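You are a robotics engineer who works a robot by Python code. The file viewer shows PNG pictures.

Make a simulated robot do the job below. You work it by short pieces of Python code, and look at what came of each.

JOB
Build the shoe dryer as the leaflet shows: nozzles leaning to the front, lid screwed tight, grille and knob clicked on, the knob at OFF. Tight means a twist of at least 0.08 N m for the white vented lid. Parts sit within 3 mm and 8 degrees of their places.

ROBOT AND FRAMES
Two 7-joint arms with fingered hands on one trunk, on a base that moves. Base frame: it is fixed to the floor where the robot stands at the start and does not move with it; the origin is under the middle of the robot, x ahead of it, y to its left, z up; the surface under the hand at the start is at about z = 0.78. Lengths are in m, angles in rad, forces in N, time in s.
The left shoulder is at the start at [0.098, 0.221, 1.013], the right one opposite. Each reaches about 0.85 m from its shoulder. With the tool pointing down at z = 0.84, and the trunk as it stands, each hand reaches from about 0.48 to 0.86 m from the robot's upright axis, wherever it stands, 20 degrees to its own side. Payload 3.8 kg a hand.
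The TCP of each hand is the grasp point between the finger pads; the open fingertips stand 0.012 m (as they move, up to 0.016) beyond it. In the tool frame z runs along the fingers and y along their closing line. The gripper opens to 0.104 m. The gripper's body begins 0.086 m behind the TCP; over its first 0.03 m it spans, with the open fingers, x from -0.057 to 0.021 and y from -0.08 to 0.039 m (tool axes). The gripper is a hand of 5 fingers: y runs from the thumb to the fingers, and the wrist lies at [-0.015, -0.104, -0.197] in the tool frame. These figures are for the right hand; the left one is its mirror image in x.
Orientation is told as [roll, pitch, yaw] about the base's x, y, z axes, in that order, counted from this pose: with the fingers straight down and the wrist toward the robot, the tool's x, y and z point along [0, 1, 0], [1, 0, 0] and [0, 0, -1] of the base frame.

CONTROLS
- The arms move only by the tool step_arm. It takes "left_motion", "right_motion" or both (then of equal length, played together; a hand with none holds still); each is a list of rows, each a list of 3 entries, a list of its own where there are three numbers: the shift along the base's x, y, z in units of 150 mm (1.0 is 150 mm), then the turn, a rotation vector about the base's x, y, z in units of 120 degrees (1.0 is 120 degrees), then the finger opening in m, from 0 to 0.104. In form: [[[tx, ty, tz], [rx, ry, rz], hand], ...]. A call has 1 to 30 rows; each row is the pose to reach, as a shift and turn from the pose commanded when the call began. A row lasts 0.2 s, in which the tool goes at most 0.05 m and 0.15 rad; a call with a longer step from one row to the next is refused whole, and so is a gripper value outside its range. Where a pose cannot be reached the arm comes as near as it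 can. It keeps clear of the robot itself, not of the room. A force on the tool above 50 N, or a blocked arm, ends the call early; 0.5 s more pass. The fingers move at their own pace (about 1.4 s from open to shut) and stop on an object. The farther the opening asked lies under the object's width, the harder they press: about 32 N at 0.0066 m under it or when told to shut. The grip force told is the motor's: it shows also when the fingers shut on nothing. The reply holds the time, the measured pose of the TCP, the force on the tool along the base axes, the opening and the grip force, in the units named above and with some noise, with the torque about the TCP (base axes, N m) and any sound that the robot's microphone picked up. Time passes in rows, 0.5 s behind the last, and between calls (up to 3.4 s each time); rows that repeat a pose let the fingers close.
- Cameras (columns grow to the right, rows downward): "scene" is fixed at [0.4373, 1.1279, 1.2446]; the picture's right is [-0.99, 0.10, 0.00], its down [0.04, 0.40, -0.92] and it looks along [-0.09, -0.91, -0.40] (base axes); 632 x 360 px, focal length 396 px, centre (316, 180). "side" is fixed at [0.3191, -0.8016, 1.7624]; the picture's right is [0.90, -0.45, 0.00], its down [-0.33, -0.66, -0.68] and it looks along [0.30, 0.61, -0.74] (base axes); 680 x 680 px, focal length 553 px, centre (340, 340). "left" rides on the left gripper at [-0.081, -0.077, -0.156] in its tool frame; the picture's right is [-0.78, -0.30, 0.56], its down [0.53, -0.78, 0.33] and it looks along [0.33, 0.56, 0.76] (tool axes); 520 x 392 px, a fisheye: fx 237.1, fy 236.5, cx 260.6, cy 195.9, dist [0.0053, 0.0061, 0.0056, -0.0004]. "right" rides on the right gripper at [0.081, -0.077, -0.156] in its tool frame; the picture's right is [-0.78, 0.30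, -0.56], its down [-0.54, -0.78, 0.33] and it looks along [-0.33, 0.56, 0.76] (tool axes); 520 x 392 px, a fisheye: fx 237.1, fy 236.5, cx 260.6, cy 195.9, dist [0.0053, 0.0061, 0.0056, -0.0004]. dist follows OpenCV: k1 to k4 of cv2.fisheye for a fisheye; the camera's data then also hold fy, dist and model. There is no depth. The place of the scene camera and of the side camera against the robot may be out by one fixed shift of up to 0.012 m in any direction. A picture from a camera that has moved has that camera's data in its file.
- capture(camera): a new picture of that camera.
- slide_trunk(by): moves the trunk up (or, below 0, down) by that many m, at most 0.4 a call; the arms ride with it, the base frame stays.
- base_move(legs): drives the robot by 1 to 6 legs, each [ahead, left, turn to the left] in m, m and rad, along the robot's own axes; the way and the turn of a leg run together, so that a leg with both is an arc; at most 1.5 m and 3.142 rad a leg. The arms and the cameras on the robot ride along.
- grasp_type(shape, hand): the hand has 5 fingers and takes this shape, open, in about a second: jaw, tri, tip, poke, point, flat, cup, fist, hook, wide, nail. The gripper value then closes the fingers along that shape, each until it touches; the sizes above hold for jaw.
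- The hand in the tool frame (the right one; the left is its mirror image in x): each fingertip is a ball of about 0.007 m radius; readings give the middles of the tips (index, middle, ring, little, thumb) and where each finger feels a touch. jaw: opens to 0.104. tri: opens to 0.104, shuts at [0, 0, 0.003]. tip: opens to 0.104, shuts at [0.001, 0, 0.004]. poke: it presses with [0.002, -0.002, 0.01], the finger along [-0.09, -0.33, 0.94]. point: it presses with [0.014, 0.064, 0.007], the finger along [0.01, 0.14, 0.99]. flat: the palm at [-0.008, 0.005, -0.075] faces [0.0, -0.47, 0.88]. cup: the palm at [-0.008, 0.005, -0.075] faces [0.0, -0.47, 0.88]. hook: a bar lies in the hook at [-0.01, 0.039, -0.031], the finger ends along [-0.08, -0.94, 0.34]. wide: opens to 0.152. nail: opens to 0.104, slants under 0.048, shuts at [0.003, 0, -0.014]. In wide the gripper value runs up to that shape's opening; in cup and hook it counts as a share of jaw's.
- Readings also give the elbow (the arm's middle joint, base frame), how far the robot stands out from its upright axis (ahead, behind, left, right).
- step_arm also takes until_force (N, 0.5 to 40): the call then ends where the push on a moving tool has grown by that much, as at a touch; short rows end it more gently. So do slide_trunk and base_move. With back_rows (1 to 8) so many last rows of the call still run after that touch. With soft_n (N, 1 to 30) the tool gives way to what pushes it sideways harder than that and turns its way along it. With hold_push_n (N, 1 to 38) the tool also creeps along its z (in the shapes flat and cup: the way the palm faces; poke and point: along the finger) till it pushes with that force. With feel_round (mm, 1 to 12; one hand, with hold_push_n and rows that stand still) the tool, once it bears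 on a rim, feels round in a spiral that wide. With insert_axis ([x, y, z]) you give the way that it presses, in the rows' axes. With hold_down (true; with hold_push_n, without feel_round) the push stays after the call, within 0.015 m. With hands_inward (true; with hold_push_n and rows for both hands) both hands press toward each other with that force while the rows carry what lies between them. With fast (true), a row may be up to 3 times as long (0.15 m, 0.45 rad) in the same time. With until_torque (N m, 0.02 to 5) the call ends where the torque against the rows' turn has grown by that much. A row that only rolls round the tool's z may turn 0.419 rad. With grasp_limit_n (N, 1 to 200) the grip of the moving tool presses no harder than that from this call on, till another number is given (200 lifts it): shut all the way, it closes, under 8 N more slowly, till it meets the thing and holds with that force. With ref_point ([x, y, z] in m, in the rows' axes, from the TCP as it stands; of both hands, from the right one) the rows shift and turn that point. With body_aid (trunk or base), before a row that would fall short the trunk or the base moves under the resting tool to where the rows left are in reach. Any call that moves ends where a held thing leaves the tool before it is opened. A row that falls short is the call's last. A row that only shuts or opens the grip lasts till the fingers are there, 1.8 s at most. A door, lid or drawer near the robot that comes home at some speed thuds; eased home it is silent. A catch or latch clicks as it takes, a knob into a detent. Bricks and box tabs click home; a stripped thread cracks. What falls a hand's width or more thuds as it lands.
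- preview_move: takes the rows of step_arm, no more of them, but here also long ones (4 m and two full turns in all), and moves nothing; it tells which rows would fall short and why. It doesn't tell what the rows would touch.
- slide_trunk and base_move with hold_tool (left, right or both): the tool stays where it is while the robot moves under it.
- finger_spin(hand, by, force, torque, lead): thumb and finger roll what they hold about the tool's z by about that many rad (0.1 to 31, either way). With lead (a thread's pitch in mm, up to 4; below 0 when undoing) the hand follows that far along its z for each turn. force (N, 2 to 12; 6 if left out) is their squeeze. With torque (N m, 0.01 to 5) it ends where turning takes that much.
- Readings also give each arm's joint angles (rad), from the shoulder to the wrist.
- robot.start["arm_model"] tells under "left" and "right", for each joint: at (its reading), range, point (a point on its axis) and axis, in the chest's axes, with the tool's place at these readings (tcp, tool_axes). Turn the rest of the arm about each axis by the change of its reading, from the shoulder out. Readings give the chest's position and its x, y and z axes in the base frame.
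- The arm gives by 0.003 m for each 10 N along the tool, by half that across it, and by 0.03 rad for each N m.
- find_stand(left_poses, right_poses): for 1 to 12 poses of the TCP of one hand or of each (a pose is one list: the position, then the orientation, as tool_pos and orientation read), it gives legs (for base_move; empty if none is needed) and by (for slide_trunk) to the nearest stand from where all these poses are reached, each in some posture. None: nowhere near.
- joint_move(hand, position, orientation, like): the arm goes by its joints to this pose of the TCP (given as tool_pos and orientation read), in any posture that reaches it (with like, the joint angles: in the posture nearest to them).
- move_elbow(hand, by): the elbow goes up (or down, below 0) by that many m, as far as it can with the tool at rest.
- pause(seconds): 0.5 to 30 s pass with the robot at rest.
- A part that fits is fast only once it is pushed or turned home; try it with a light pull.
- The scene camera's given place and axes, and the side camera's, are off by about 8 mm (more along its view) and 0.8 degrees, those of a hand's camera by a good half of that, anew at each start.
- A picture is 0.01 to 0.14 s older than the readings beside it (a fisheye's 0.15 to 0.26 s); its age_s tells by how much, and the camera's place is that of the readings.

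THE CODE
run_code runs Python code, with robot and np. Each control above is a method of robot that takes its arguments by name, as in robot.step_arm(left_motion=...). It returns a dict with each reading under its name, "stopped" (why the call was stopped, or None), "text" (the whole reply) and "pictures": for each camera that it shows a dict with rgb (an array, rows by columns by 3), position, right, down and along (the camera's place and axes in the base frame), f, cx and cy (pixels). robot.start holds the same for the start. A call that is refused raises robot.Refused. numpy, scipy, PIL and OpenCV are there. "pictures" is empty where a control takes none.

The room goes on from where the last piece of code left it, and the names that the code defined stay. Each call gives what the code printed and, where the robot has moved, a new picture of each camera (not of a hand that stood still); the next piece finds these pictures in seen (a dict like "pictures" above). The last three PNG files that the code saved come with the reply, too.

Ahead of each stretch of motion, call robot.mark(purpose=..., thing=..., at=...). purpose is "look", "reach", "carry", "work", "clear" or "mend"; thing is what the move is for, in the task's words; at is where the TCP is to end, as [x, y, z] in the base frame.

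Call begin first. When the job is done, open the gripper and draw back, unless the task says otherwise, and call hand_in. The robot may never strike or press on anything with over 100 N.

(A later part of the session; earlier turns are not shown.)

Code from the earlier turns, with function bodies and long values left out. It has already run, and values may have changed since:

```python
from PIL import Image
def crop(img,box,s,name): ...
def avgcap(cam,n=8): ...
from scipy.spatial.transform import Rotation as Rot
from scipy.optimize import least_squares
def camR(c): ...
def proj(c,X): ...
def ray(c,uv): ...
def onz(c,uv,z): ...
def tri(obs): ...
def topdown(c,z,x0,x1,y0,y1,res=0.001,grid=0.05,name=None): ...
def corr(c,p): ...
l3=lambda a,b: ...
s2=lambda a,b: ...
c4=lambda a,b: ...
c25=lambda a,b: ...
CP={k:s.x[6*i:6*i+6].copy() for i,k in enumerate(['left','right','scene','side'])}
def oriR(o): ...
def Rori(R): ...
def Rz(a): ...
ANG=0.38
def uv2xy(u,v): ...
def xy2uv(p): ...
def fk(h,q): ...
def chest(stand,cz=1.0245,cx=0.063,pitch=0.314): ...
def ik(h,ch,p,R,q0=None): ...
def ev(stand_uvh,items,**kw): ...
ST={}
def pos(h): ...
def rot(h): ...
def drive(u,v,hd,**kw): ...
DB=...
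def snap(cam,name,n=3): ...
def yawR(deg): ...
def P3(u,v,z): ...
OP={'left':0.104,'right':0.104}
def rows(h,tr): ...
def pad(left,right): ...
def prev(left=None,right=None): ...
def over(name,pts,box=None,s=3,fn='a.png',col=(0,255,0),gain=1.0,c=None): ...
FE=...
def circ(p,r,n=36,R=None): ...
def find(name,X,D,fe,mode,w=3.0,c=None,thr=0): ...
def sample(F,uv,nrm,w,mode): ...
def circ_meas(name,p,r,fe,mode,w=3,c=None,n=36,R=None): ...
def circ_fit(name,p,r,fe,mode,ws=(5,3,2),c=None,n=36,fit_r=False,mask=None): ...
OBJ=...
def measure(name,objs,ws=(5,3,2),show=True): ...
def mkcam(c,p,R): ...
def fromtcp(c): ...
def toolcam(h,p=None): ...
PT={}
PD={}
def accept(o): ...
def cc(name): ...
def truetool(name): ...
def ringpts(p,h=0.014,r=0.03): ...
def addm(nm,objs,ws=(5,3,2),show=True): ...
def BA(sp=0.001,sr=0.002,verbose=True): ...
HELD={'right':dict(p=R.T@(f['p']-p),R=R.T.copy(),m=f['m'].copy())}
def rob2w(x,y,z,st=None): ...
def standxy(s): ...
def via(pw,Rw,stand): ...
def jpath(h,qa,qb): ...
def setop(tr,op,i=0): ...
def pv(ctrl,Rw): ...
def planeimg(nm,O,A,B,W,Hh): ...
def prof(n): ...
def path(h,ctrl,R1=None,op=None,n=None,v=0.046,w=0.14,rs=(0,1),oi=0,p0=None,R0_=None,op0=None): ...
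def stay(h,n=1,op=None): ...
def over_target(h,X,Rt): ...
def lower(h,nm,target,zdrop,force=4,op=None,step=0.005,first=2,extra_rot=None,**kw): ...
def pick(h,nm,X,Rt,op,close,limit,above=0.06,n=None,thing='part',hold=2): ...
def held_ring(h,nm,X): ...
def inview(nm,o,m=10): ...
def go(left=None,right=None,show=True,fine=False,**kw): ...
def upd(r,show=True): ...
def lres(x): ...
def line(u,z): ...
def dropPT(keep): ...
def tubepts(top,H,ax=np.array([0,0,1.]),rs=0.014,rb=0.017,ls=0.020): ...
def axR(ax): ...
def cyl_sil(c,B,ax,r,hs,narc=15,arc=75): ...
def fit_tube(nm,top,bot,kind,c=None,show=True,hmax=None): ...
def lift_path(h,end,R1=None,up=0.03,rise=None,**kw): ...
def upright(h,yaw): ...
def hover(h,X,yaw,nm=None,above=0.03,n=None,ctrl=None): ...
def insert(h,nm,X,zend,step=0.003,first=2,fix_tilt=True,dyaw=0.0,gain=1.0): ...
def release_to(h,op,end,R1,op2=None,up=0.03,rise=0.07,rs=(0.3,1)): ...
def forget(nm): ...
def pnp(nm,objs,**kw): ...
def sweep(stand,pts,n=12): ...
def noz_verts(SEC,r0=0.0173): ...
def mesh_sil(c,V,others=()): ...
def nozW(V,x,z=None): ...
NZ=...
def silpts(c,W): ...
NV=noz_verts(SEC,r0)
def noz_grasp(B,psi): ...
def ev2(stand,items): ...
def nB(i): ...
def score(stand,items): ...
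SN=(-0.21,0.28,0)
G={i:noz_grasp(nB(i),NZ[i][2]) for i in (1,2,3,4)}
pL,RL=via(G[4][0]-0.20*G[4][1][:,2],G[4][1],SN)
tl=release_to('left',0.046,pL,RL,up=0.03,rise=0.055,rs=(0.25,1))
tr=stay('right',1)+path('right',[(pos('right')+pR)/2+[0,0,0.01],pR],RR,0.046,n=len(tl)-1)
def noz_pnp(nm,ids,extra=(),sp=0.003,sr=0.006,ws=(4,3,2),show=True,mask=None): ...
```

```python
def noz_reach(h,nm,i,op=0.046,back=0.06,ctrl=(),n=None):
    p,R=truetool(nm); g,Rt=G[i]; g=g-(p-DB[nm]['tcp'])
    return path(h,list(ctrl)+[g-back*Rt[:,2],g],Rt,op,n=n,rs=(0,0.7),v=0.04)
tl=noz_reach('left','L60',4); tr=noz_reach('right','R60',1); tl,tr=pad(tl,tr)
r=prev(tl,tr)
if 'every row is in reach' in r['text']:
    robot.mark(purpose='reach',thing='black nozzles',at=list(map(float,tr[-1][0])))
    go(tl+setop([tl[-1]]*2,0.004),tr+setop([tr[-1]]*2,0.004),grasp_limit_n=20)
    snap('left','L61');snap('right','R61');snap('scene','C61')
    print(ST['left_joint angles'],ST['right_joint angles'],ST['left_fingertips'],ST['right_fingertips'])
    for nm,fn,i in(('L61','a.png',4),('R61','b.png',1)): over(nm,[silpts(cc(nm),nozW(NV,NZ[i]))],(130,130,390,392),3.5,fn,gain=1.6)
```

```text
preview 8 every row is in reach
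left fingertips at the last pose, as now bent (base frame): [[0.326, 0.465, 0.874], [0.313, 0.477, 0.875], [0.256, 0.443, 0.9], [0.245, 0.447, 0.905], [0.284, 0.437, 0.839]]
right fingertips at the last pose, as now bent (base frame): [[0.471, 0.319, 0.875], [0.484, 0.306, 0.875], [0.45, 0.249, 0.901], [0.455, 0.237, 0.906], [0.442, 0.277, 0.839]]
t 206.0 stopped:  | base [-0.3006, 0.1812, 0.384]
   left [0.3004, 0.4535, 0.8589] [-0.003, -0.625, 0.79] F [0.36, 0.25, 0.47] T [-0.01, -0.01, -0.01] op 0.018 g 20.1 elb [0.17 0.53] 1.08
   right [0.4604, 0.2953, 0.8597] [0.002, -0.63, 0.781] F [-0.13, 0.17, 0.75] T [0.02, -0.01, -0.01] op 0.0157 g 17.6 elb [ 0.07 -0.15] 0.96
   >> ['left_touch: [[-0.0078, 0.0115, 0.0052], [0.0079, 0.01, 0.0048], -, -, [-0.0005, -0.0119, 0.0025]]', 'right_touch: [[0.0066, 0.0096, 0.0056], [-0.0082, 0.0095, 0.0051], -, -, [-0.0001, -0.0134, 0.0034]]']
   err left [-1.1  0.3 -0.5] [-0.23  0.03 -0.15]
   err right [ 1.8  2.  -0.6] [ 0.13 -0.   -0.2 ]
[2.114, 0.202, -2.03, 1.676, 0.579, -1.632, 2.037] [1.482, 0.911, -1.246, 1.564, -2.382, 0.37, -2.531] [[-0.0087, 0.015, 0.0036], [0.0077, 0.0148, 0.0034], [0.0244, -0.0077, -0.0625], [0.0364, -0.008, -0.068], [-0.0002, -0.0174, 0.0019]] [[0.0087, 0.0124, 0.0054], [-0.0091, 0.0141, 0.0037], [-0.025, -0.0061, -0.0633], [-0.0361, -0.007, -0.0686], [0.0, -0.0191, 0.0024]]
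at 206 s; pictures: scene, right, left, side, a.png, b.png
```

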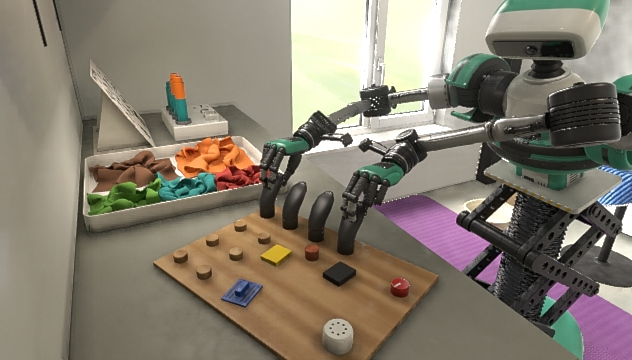

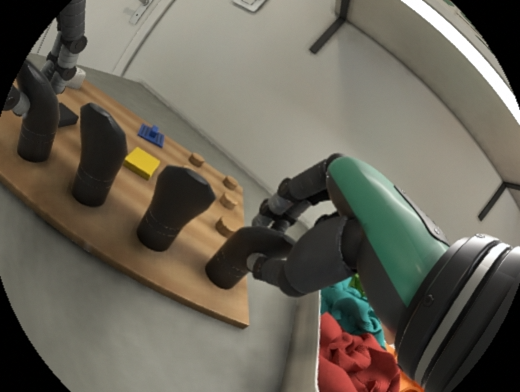

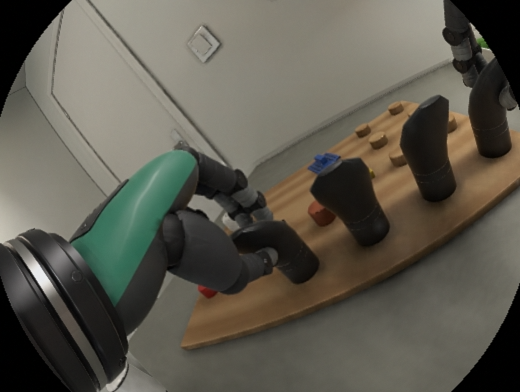

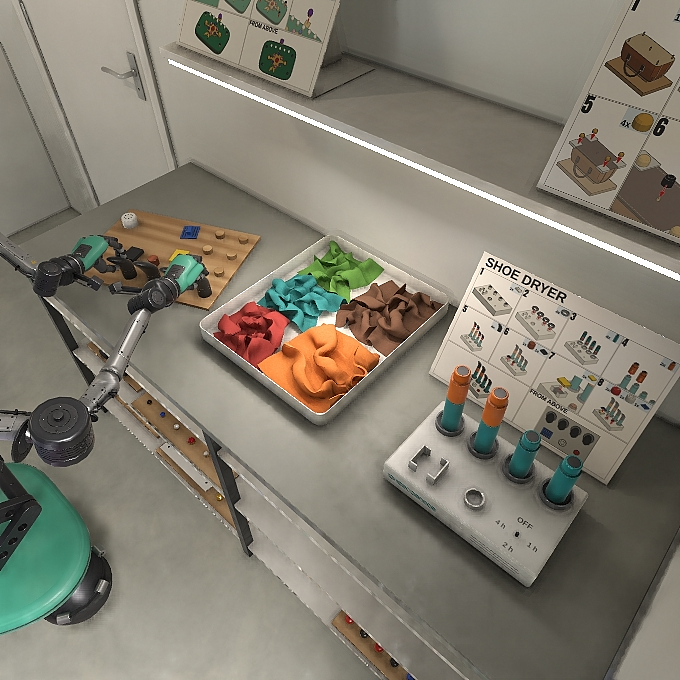

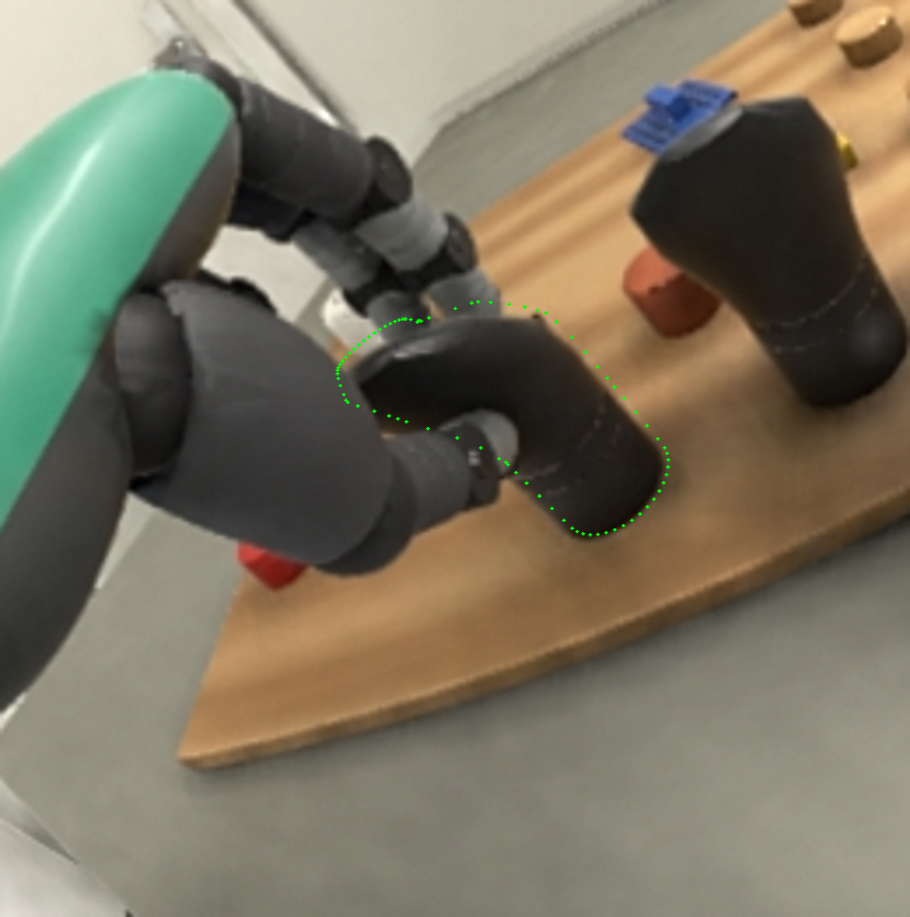

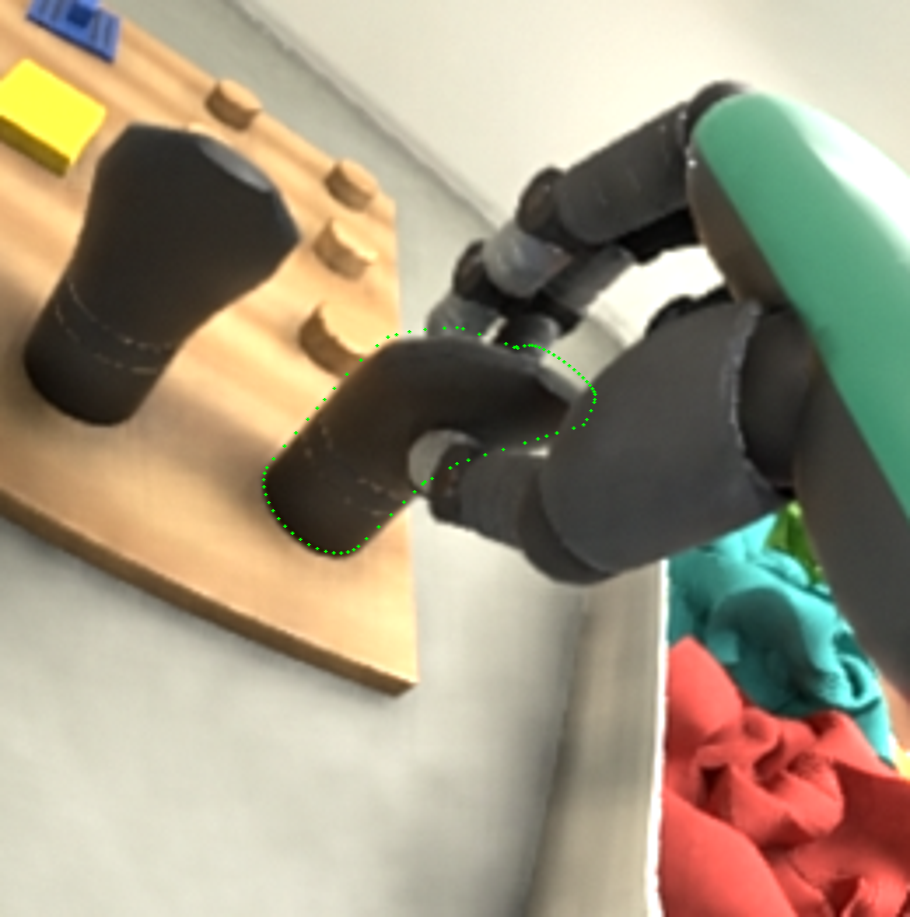

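```python
ims=[]
for nm,box in(('L61',(290,80,510,260)),('R61',(10,90,230,270))):
    M=noz_pnp(nm,[2,3]); ims.append(over(nm,[np.vstack([silpts(cc(nm),nozW(NV,NZ[i])) for i in (2,3)])],box,5,'a.png' if nm=='L61' else 'b.png',gain=2.0))
Image.fromarray(np.vstack([over('L61',[],(290,80,510,260),4,None,gain=3.0),over('R61',[],(10,90,230,270),4,None,gain=3.0)])).save('c.png')
```

```text
L61 pd [  1.3  -2.1  -0.4 -11.5  -2.7   0.4] bias 0.20 n 153 med 0.24 off [ 0.2 -1.1 -0.2] rot [-0.29  0.33  0.52]
R61 pd [ 1.6 -1.3  0.1 -6.6 -3.7 -4.2] bias 0.12 n 169 med 0.23 off [ 0.3 -0.6  0.8] rot [-0.41  0.28 -0.01]
at 206 s; pictures: a.png, b.png, c.png
```

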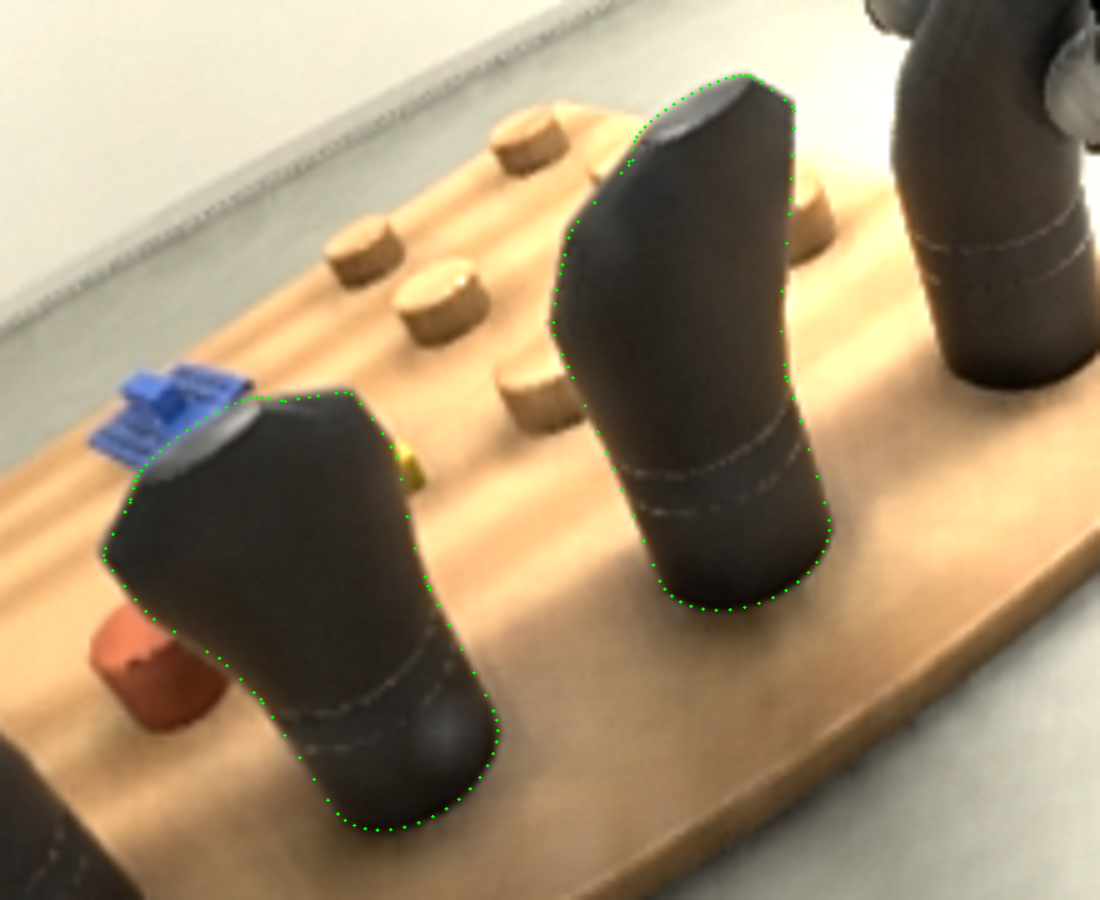

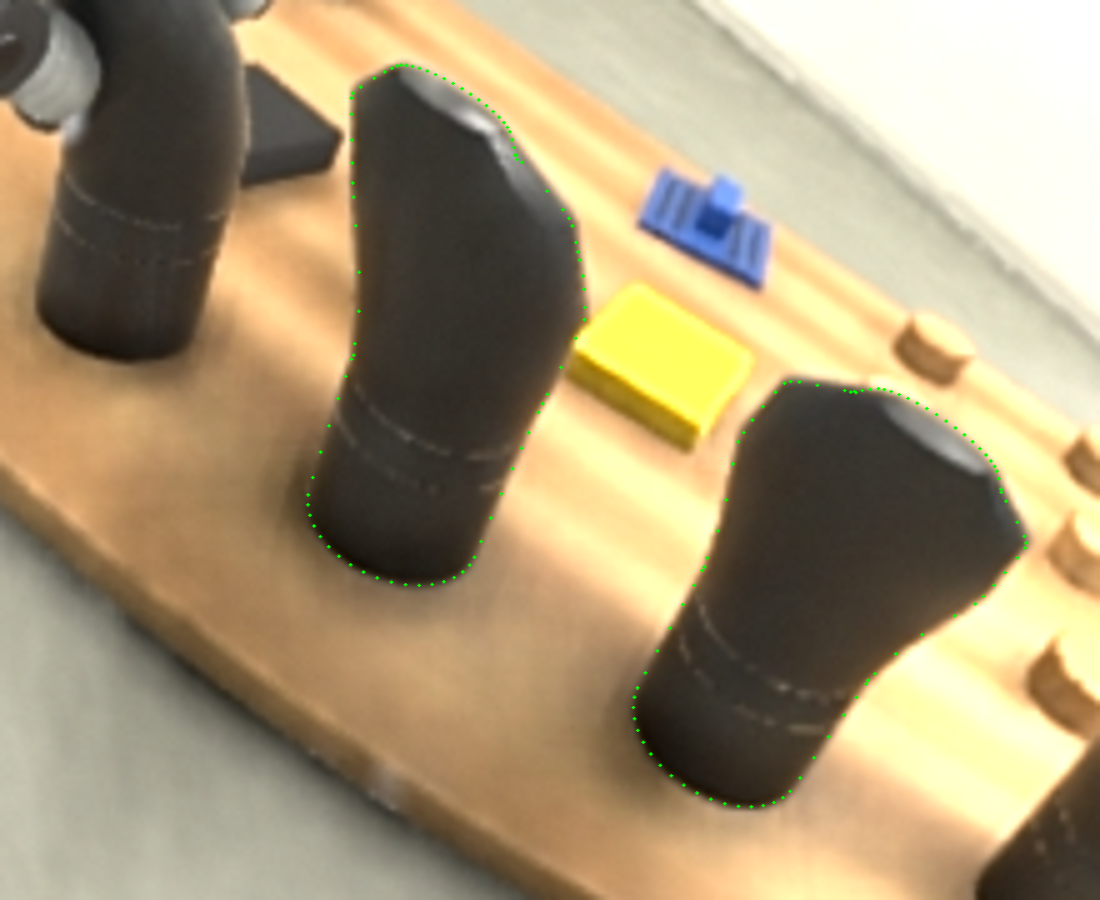

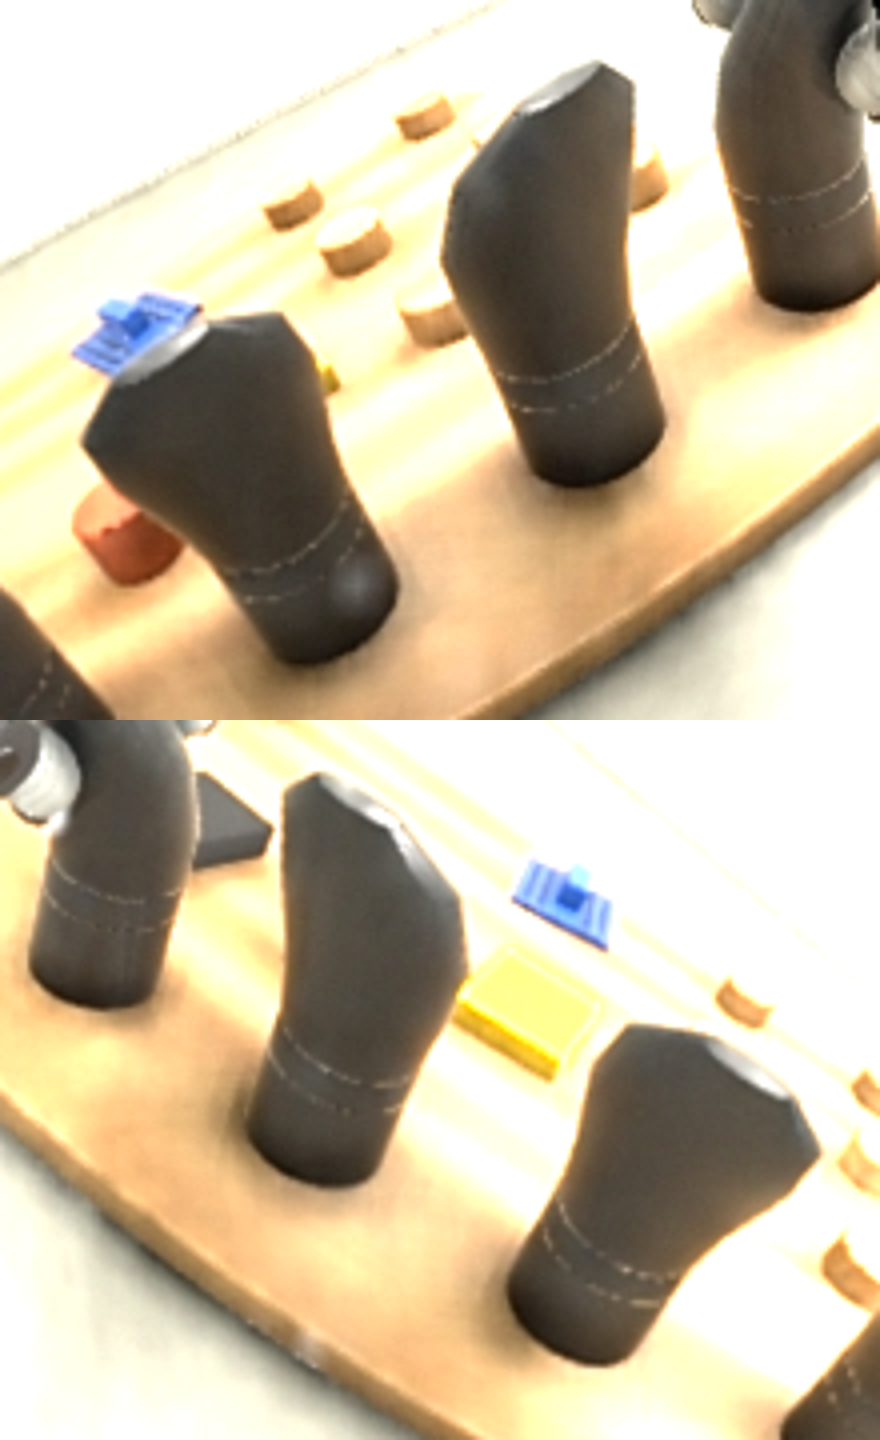

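```python
def ownmask(h):
    def m(uv):
        x=uv[:,0] if h=='left' else 521.2-uv[:,0]; y=uv[:,1]
        return ~(((x<281)&(y>243)&(y<270))|(x<238))
    return m
def fit_noz(views,B0,R0_,ws=(5,4,3,2),sp=0.003,sr=0.08,show=True,pivot=np.array([-0.018,0,0.0675])):
    """views: (name,cam,mask); pose of the nozzle (base point, axes) in the cameras' frame"""
    def pose(x):
        R=Rot.from_rotvec(x[3:6]).as_matrix()@R0_; return B0+R0_@pivot+x[:3]-R@pivot,R
    x=np.zeros(6); Vf=NV.reshape(-1,3); Fs=[FE['sl'](DB[v[0]]['rgb']) for v in views]
    for w in ws:
        B,R=pose(x); W=NV@R.T+B; D=[]
        for (nm,c,mk),F in zip(views,Fs):
            E,uv,nr=mesh_sil(c,W); 
            if len(uv)==0: D.append(None); continue
            d,st=sample(F,uv,nr,w,'up'); ok=st>max(0.3*np.percentile(st,70),0.15)
            if mk is not None: ok&=mk(uv)
            D.append((c,Vf[E[ok]],(uv+d[:,None]*nr)[ok],nr[ok]))
        def f(y):
            B,R=pose(y); return np.concatenate([(np.sum((proj(d[0],d[1]@R.T+B).mean(1)-d[2])*d[3],1))/0.8 for d in D if d]+[y[:3]/sp,y[3:6]/sr])
        s=least_squares(f,x,x_scale=0.001,loss='cauchy',f_scale=0.6 if w>2 else 0.4); x=s.x
    B,R=pose(x)
    if show:
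        J=s.jac; Cv=np.linalg.inv(J.T@J); 
        print('n',[len(d[1]) if d else 0 for d in D],'med %.2f'%np.median(np.abs(s.fun[:-6])*0.8),'dB',np.round((B-B0)*1000,1),'dpiv',np.round(x[:3]*1000,1),'drot',np.round(np.degrees(x[3:]),1),'sd',np.round(np.sqrt(np.diag(Cv))*[1e3,1e3,1e3,57,57,57],1))
    return B,R,[d[2] if d else [] for d in D]
def setheld(h,nm,B,R):
    p,Rt=truetool(nm); HELD[h]=dict(p=Rt.T@(B-p),R=Rt.T@R,ax=(Rt.T@R)[:,2],kind='noz')
for h,i,own,oth in(('left',4,'L61','R61'),('right',1,'R61','L61')):
    B,R,M=fit_noz([(own,cc(own),ownmask(h))],nB(i),Rz(NZ[i][2]))
    B,R,M=fit_noz([(own,cc(own),ownmask(h)),(oth,cc(oth),None),('C61',cc('C61'),None)],nB(i),Rz(NZ[i][2]))
    setheld(h,own,B,R); print(h,HELD[h])
    W=NV@R.T+B; u0=proj(cc(oth),B+[0,0,0.05])
    Image.fromarray(np.hstack([over(own,[silpts(cc(own),W),M[0]],(200,190,330,310),6,None,gain=2.0),over(oth,[silpts(cc(oth),W),M[1]],(int(u0[0])-40,int(u0[1])-60,int(u0[0])+40,int(u0[1])+60),6,None,gain=2.0)])).save('a.png' if h=='left' else 'b.png')
```

```text
n [44] med 0.11 dB [-2.  -0.4  0.5] dpiv [-3.5 -3.1 -0.4] drot [ 2.3 -1.3  0.2] sd [1.5 2.9 1.9 1.  0.9 1.9]
n [44, 42, 58] med 0.22 dB [-1.7 -0.3  0.7] dpiv [-3.5 -3.1 -0.2] drot [ 2.4 -1.5 -0.2] sd [0.4 0.6 0.3 0.6 0.6 1.7]
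left {'p': array([ 0.0008, -0.0206,  0.068 ]), 'R': array([[-0.0107,  0.9999, -0.0126],
       [ 0.8426,  0.0158,  0.5383],
       [ 0.5385, -0.0048, -0.8426]]), 'ax': array([-0.0126,  0.5383, -0.8426]), 'kind': 'noz'}
n [45] med 0.09 dB [-0.1 -2.1  0.2] dpiv [-1.3 -2.5 -0.1] drot [ 0.3 -1.   0.1] sd [2.9 1.3 1.7 1.1 1.1 2.6]
n [45, 41, 45] med 0.20 dB [-0.7 -2.1  0.8] dpiv [-1.3 -2.4  0.6] drot [ 0.1 -0.8  0.9] sd [0.7 0.5 0.5 0.8 0.7 2.3]
right {'p': array([-0.0005, -0.0247,  0.0674]), 'R': array([[ 0.0197,  0.9998,  0.0077],
       [ 0.8191, -0.0205,  0.5733],
       [ 0.5733, -0.005 , -0.8193]]), 'ax': array([ 0.0077,  0.5733, -0.8193]), 'kind': 'noz'}
at 206 s; pictures: a.png, b.png
```

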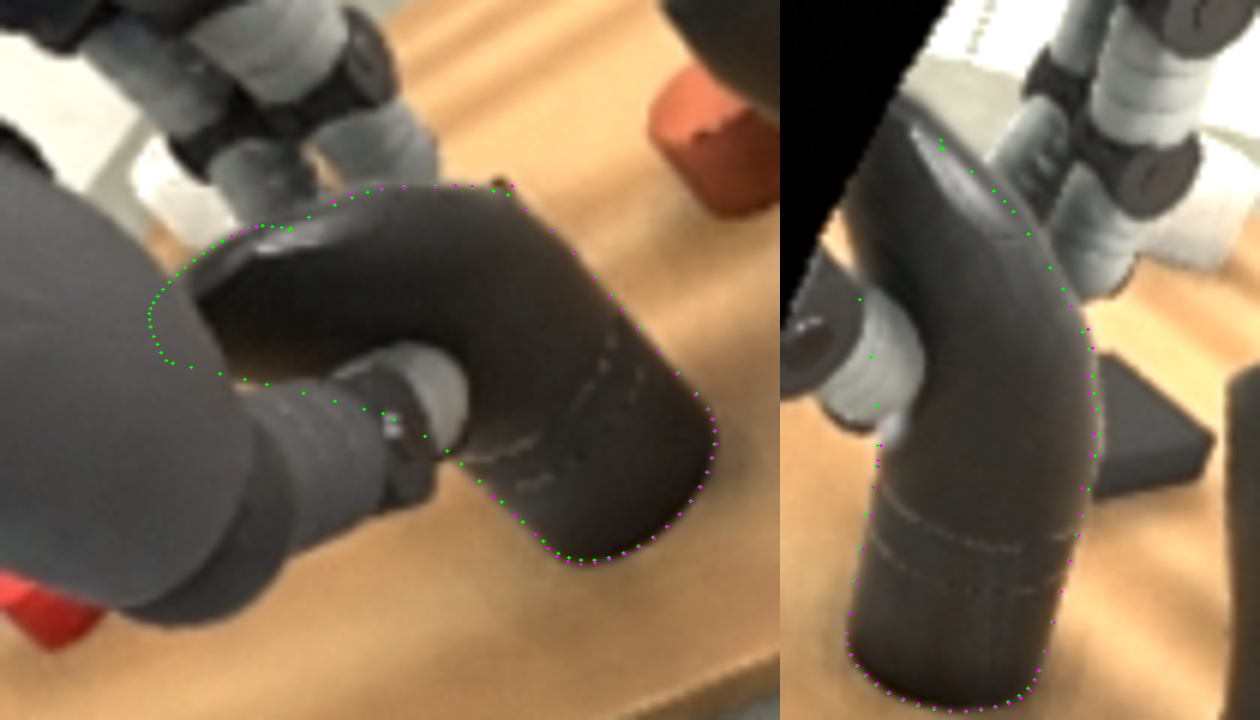

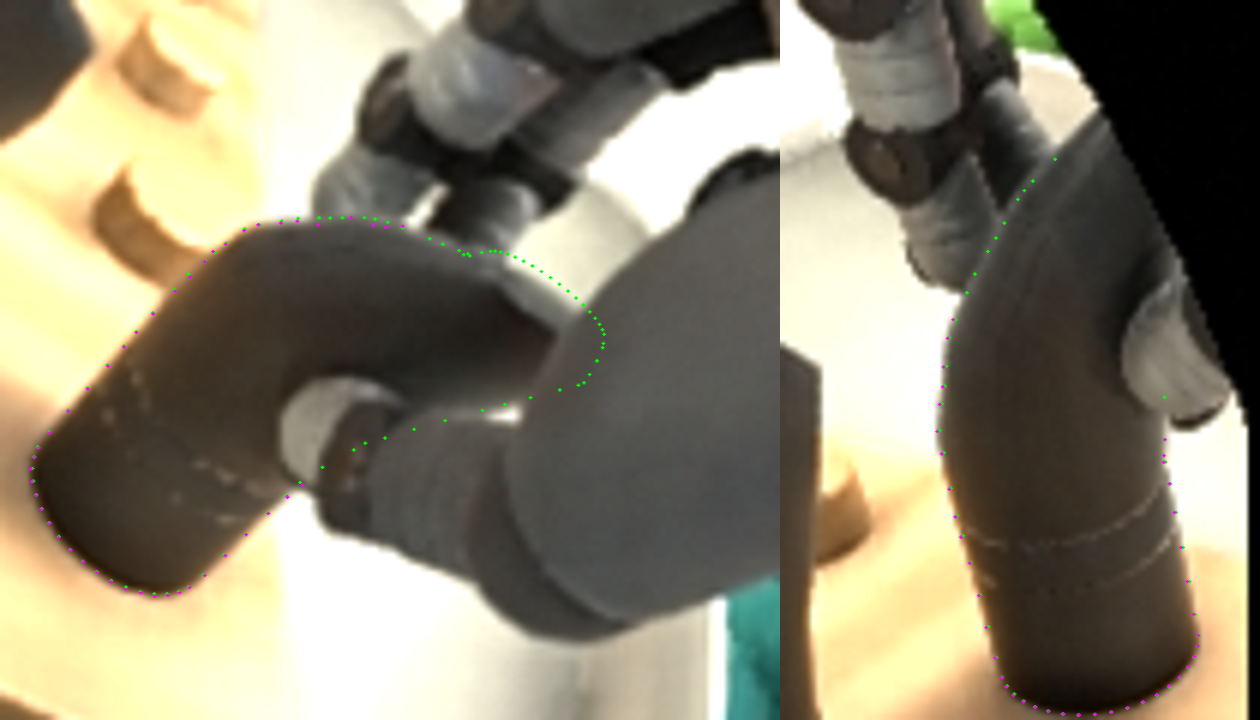

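```python
OBJ['O1'][1][:]=[0.7909,-0.3405,1.0039]; OBJ['O2'][1][:]=[0.8190,-0.4106,1.0039]
def noz_pose(h,B,psi=ANG):
    Rt=Rz(psi)@HELD[h]['R'].T; return np.array(B,float)-Rt@HELD[h]['p'],Rt
def topat(o,dz): return OBJ[o][1]+[0,0,dz]
SDN=(-0.12,-0.43,-15)
aL=noz_pose('left',topat('O1',0.03)); aR=noz_pose('right',topat('T4',0.082))
ev2(SDN,[('L','left',*aL),('R','right',*aR),('Ls','left',*noz_pose('left',topat('O1',-0.02))),('Rs','right',*noz_pose('right',topat('T4',-0.02))),('L2','left',*noz_pose('left',topat('O2',-0.02))),('R3','right',*noz_pose('right',topat('T3',-0.02)))])
cL=via(*aL,SDN); cR=via(*aR,SDN); print(xy2uv(cL[0]),cL[0][2],xy2uv(cR[0]),cR[0][2])
tl=lift_path('left',cL[0],cL[1],up=0.04,rise=0.15,rs=(0.25,1)); tr=lift_path('right',cR[0],cR[1],up=0.04,rise=0.15,rs=(0.25,1),n=len(tl))
for a,b in zip(tl,tr): print(np.round(xy2uv(a[0]),3),round(a[0][2],3),np.round(xy2uv(b[0]),3),round(b[0][2],3))
prev(tl,tr)
prev(tl+[(*via(*noz_pose('left',topat('O1',-0.02)),SDN),0.004)],tr+[(*via(*noz_pose('right',topat('T4',-0.02)),SDN),0.004)])
print(np.round(sweep(SDN,[cR[0],cL[0]]),3))
```

```text
stand (-0.12, -0.43, -15)
 L      left  err 0.000 margin 0.49 elbow uv [ 0.31 -0.3 ] z 1.10 q [ 2.19  0.16 -1.39  1.22  0.61 -1.52  1.22]
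 R      right err 0.000 margin 0.27 elbow uv [ 0.09 -0.9 ] z 1.09 q [ 2.2   0.76 -1.5   1.25 -1.85  0.71 -2.73]
 Ls     left  err 0.000 margin 0.49 elbow uv [ 0.32 -0.29] z 1.08 q [ 2.1   0.21 -1.42  1.32  0.55 -1.52  1.31]
 Rs     right err 0.000 margin 0.52 elbow uv [ 0.07 -0.92] z 1.06 q [ 2.1   0.85 -1.64  1.41 -2.07  0.53 -2.48]
 L2     left  err 0.000 margin 0.31 elbow uv [ 0.29 -0.37] z 1.08 q [ 2.11 -0.09 -1.42  0.94  0.52 -1.44  1.28]
 R3     right err 0.000 margin 0.57 elbow uv [ 0.09 -0.9 ] z 1.06 q [ 2.07  0.77 -1.59  1.52 -2.3   0.67 -2.22]
[0.5193 0.2925] 1.1023359561565462 [0.5801 0.0733] 1.0992969390504579
[0.447 0.31 ] 0.872 [0.537 0.103] 0.872
[0.447 0.31 ] 0.91 [0.537 0.103] 0.908
[0.447 0.31 ] 0.956 [0.537 0.103] 0.952
[0.457 0.307] 1.0 [0.542 0.1  ] 0.995
[0.477 0.303] 1.041 [0.554 0.092] 1.036
[0.497 0.298] 1.073 [0.566 0.083] 1.068
[0.511 0.295] 1.091 [0.575 0.077] 1.088
[0.518 0.293] 1.1 [0.579 0.074] 1.097
[0.519 0.293] 1.102 [0.58  0.073] 1.099
preview 9 every row is in reach
left fingertips at the last pose, as now bent (base frame): [[0.392, 0.465, 1.107], [0.381, 0.478, 1.108], [0.328, 0.459, 1.15], [0.318, 0.466, 1.155], [0.364, 0.455, 1.091]]
right fingertips at the last pose, as now bent (base frame): [[0.517, 0.297, 1.102], [0.528, 0.283, 1.104], [0.493, 0.237, 1.147], [0.496, 0.226, 1.151], [0.5, 0.274, 1.086]]
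preview 10 every row is in reach
left fingertips at the last pose, as now bent (base frame): [[0.392, 0.465, 1.057], [0.381, 0.478, 1.058], [0.328, 0.459, 1.1], [0.318, 0.466, 1.105], [0.364, 0.455, 1.041]]
right fingertips at the last pose, as now bent (base frame): [[0.517, 0.297, 1.0], [0.528, 0.283, 1.002], [0.493, 0.237, 1.045], [0.496, 0.226, 1.049], [0.5, 0.274, 0.984]]
[[ 0.58   0.073  0.519  0.293]
 [ 0.591 -0.009  0.536  0.212]
 [ 0.6   -0.092  0.55   0.13 ]
 [ 0.607 -0.174  0.562  0.049]
 [ 0.612 -0.257  0.572 -0.033]
 [ 0.615 -0.34   0.581 -0.115]
 [ 0.616 -0.423  0.587 -0.197]
 [ 0.614 -0.506  0.591 -0.28 ]
 [ 0.611 -0.589  0.594 -0.362]
 [ 0.606 -0.672  0.594 -0.445]
 [ 0.599 -0.755  0.593 -0.527]
 [ 0.59  -0.837  0.589 -0.61 ]]
at 206 s; pictures: scene, side
```

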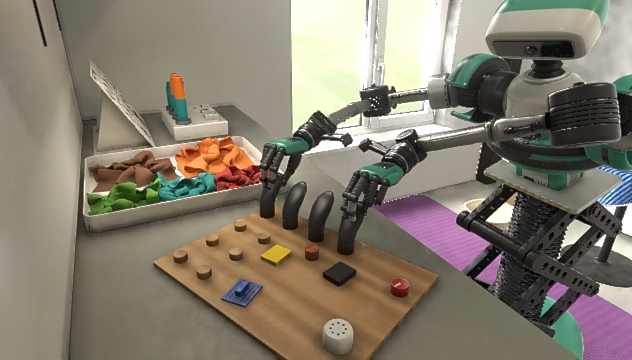

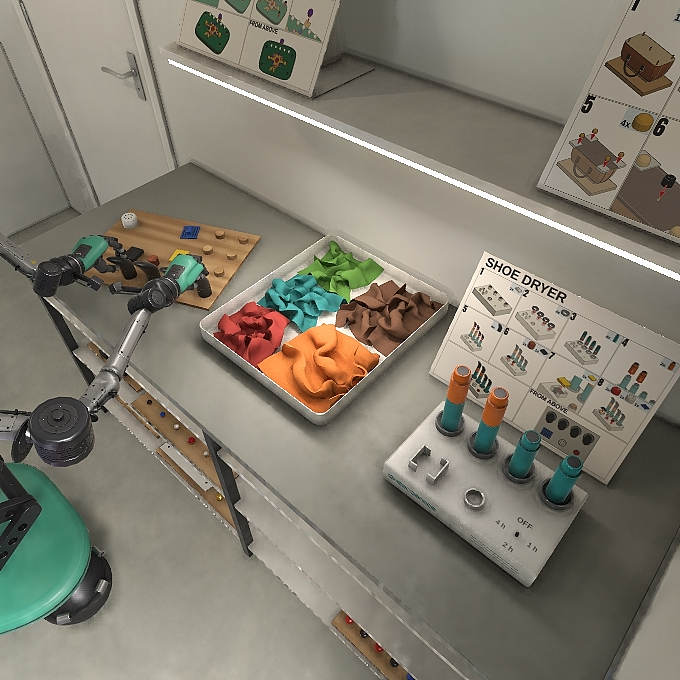

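```python
def slowstart(h,t,dz=(0.005,)):
    return [(pos(h)+[0,0,d],rot(h),OP[h]) for d in dz]+t
tl=lift_path('left',cL[0],cL[1],up=0.04,rise=0.15,rs=(0.25,1),n=10); tr=lift_path('right',cR[0],cR[1],up=0.04,rise=0.15,rs=(0.25,1),n=10)
robot.mark(purpose='carry',thing='black nozzles',at=list(map(float,cR[0])))
go(slowstart('left',tl,(0.003,)),slowstart('right',tr,(0.003,)))
snap('left','L62');snap('right','R62');snap('scene','C62')
def refit(h,nm,extra=(),**kw):
    B,R,M=fit_noz([(nm,toolcam(h),ownmask(h))]+list(extra),HELD[h]['p'],HELD[h]['R'],**kw); return B,R,M
ims=[]
for h,nm in(('left','L62'),('right','R62')):
    B,R,M=refit(h,nm,sp=0.001,sr=0.04); ims.append(over(nm,[silpts(toolcam(h),NV@R.T+B),M[0]],(195,190,330,310),5,None,gain=1.6))
Image.fromarray(np.hstack(ims)).save('a.png')
```

```text
t 208.7 stopped:  | base [-0.3006, 0.1813, 0.384]
   left [0.3736, 0.4641, 1.1014] [-0.013, -0.574, 0.666] F [0.1, 0.4, -0.5] T [-0.02, 0.0, -0.01] op 0.0179 g 20.0 elb [0.14 0.52] 1.17
   right [0.5134, 0.285, 1.1001] [0.005, -0.613, 0.625] F [-0.1, 0.0, -1.3] T [0.02, 0.0, 0.0] op 0.0141 g 20.6 elb [ 0.12 -0.11] 1.06
   >> ['left_touch: [[-0.0083, 0.0097, 0.0045], [0.007, 0.0111, 0.0052], -, -, [-0.0006, -0.0125, 0.0036]]', 'right_touch: [[0.0071, 0.0085, 0.0056], [-0.0084, 0.0088, 0.0052], -, -, [0.0004, -0.014, 0.0037]]']
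   err left [-0.2 -0.2 -0.9] [ 0.27 -0.19  0.14]
   err right [1.8 1.7 0.8] [-0.08 -0.23  0.1 ]
n [45] med 0.16 dB [ 1.1 -0.7 -0. ] dpiv [ 0.3 -0.4  0. ] drot [ 0.2  0.9 -0.5] sd [0.8 0.5 1.  0.5 0.9 2.5]
n [51] med 0.13 dB [-0.6  0.1  0.7] dpiv [ 0.5 -1.8  0. ] drot [-1.6 -1.1  0.3] sd [0.8 0.7 1.  0.8 1.2 2.1]
at 209 s; pictures: scene, right, left, side, a.png
```

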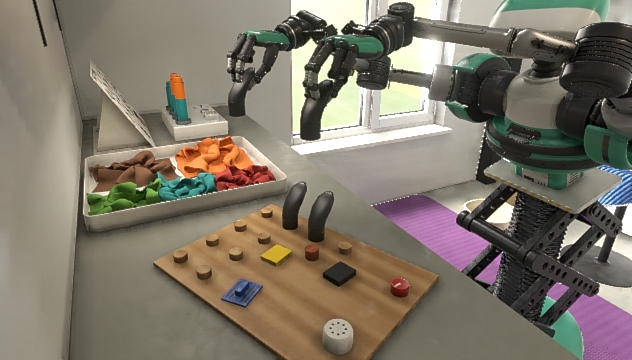

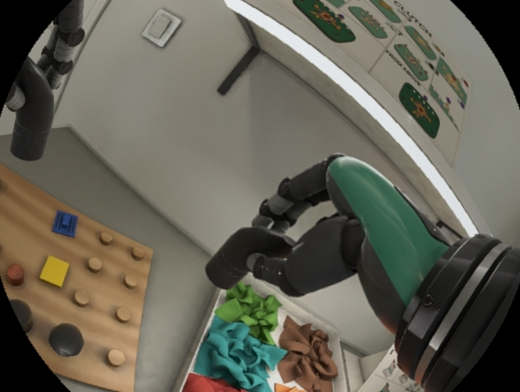

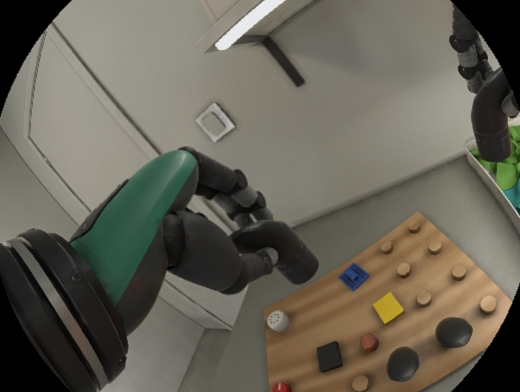

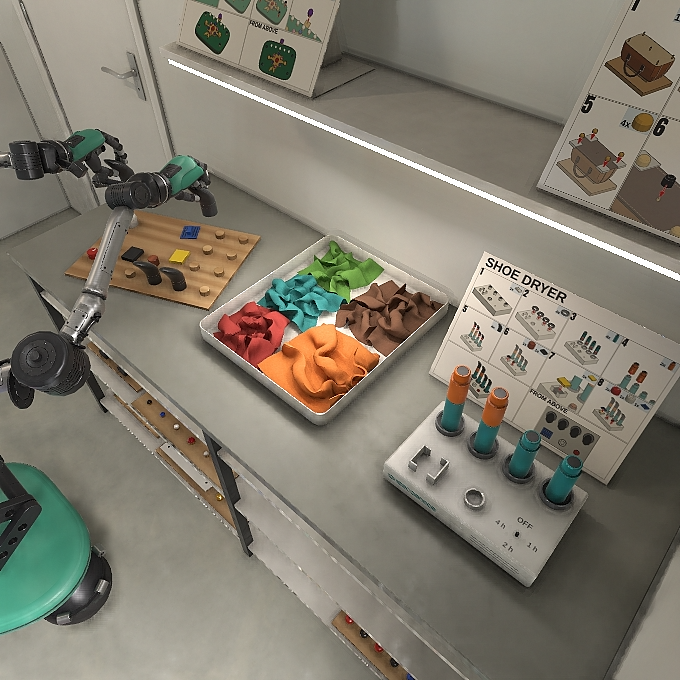

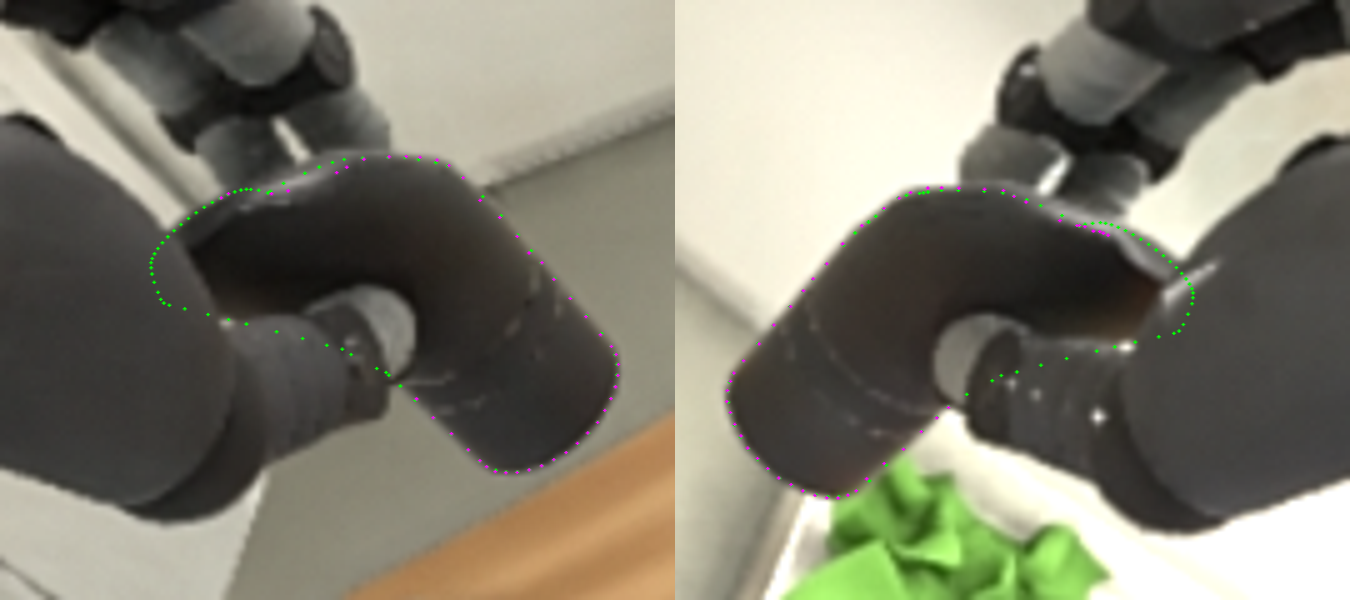

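```python
def upheld(h,B,R): HELD[h]=dict(p=B,R=R,ax=R[:,2],kind='noz')
for h,nm in(('left','L62'),('right','R62')):
    B,R,M=refit(h,nm,sp=0.001,sr=0.04,show=False); upheld(h,B,R)
robot.mark(purpose='carry',thing='black nozzles',at=list(map(float,aR[0])))
drive(*SDN)
snap('left','L63');snap('right','R63');snap('side','S63');snap('scene','C63')
crop(DB['L63']['rgb'],(0,0,520,392),2,'a.png');crop(DB['R63']['rgb'],(0,0,520,392),2,'b.png');crop(DB['S63']['rgb'],(380,270,680,600),3,'c.png')
```

```text
leg [ 0.1829 -0.6942] -0.2657993877991494 goal [ 0.0481 -0.4438] 0.1182006122008506
t 213.0 stopped:  | base [0.0464, -0.4394, 0.119]
   left [0.7693, -0.3403, 1.1026] [-0.014, -0.574, 0.411] F [-0.5, -0.1, 0.0] T [0.0, 0.0, 0.03] op 0.0172 g 19.7 elb [ 0.28 -0.28] 1.17
   right [0.8597, -0.5491, 1.0993] [0.007, -0.612, 0.367] F [-0.5, -0.8, 0.3] T [-0.01, -0.03, 0.01] op 0.0141 g 20.1 elb [ 0.1  -0.89] 1.06
   >> ['left_touch: [[-0.0075, 0.0107, 0.0053], [0.0074, 0.0106, 0.0045], -, -, [-0.0015, -0.0127, 0.0038]]', 'right_touch: [[0.0075, 0.0087, 0.005], [-0.0079, 0.0076, 0.0052], -, -, [-0.0003, -0.0145, 0.0046]]']
at 213 s; pictures: scene, right, left, side, a.png, b.png, c.png
```

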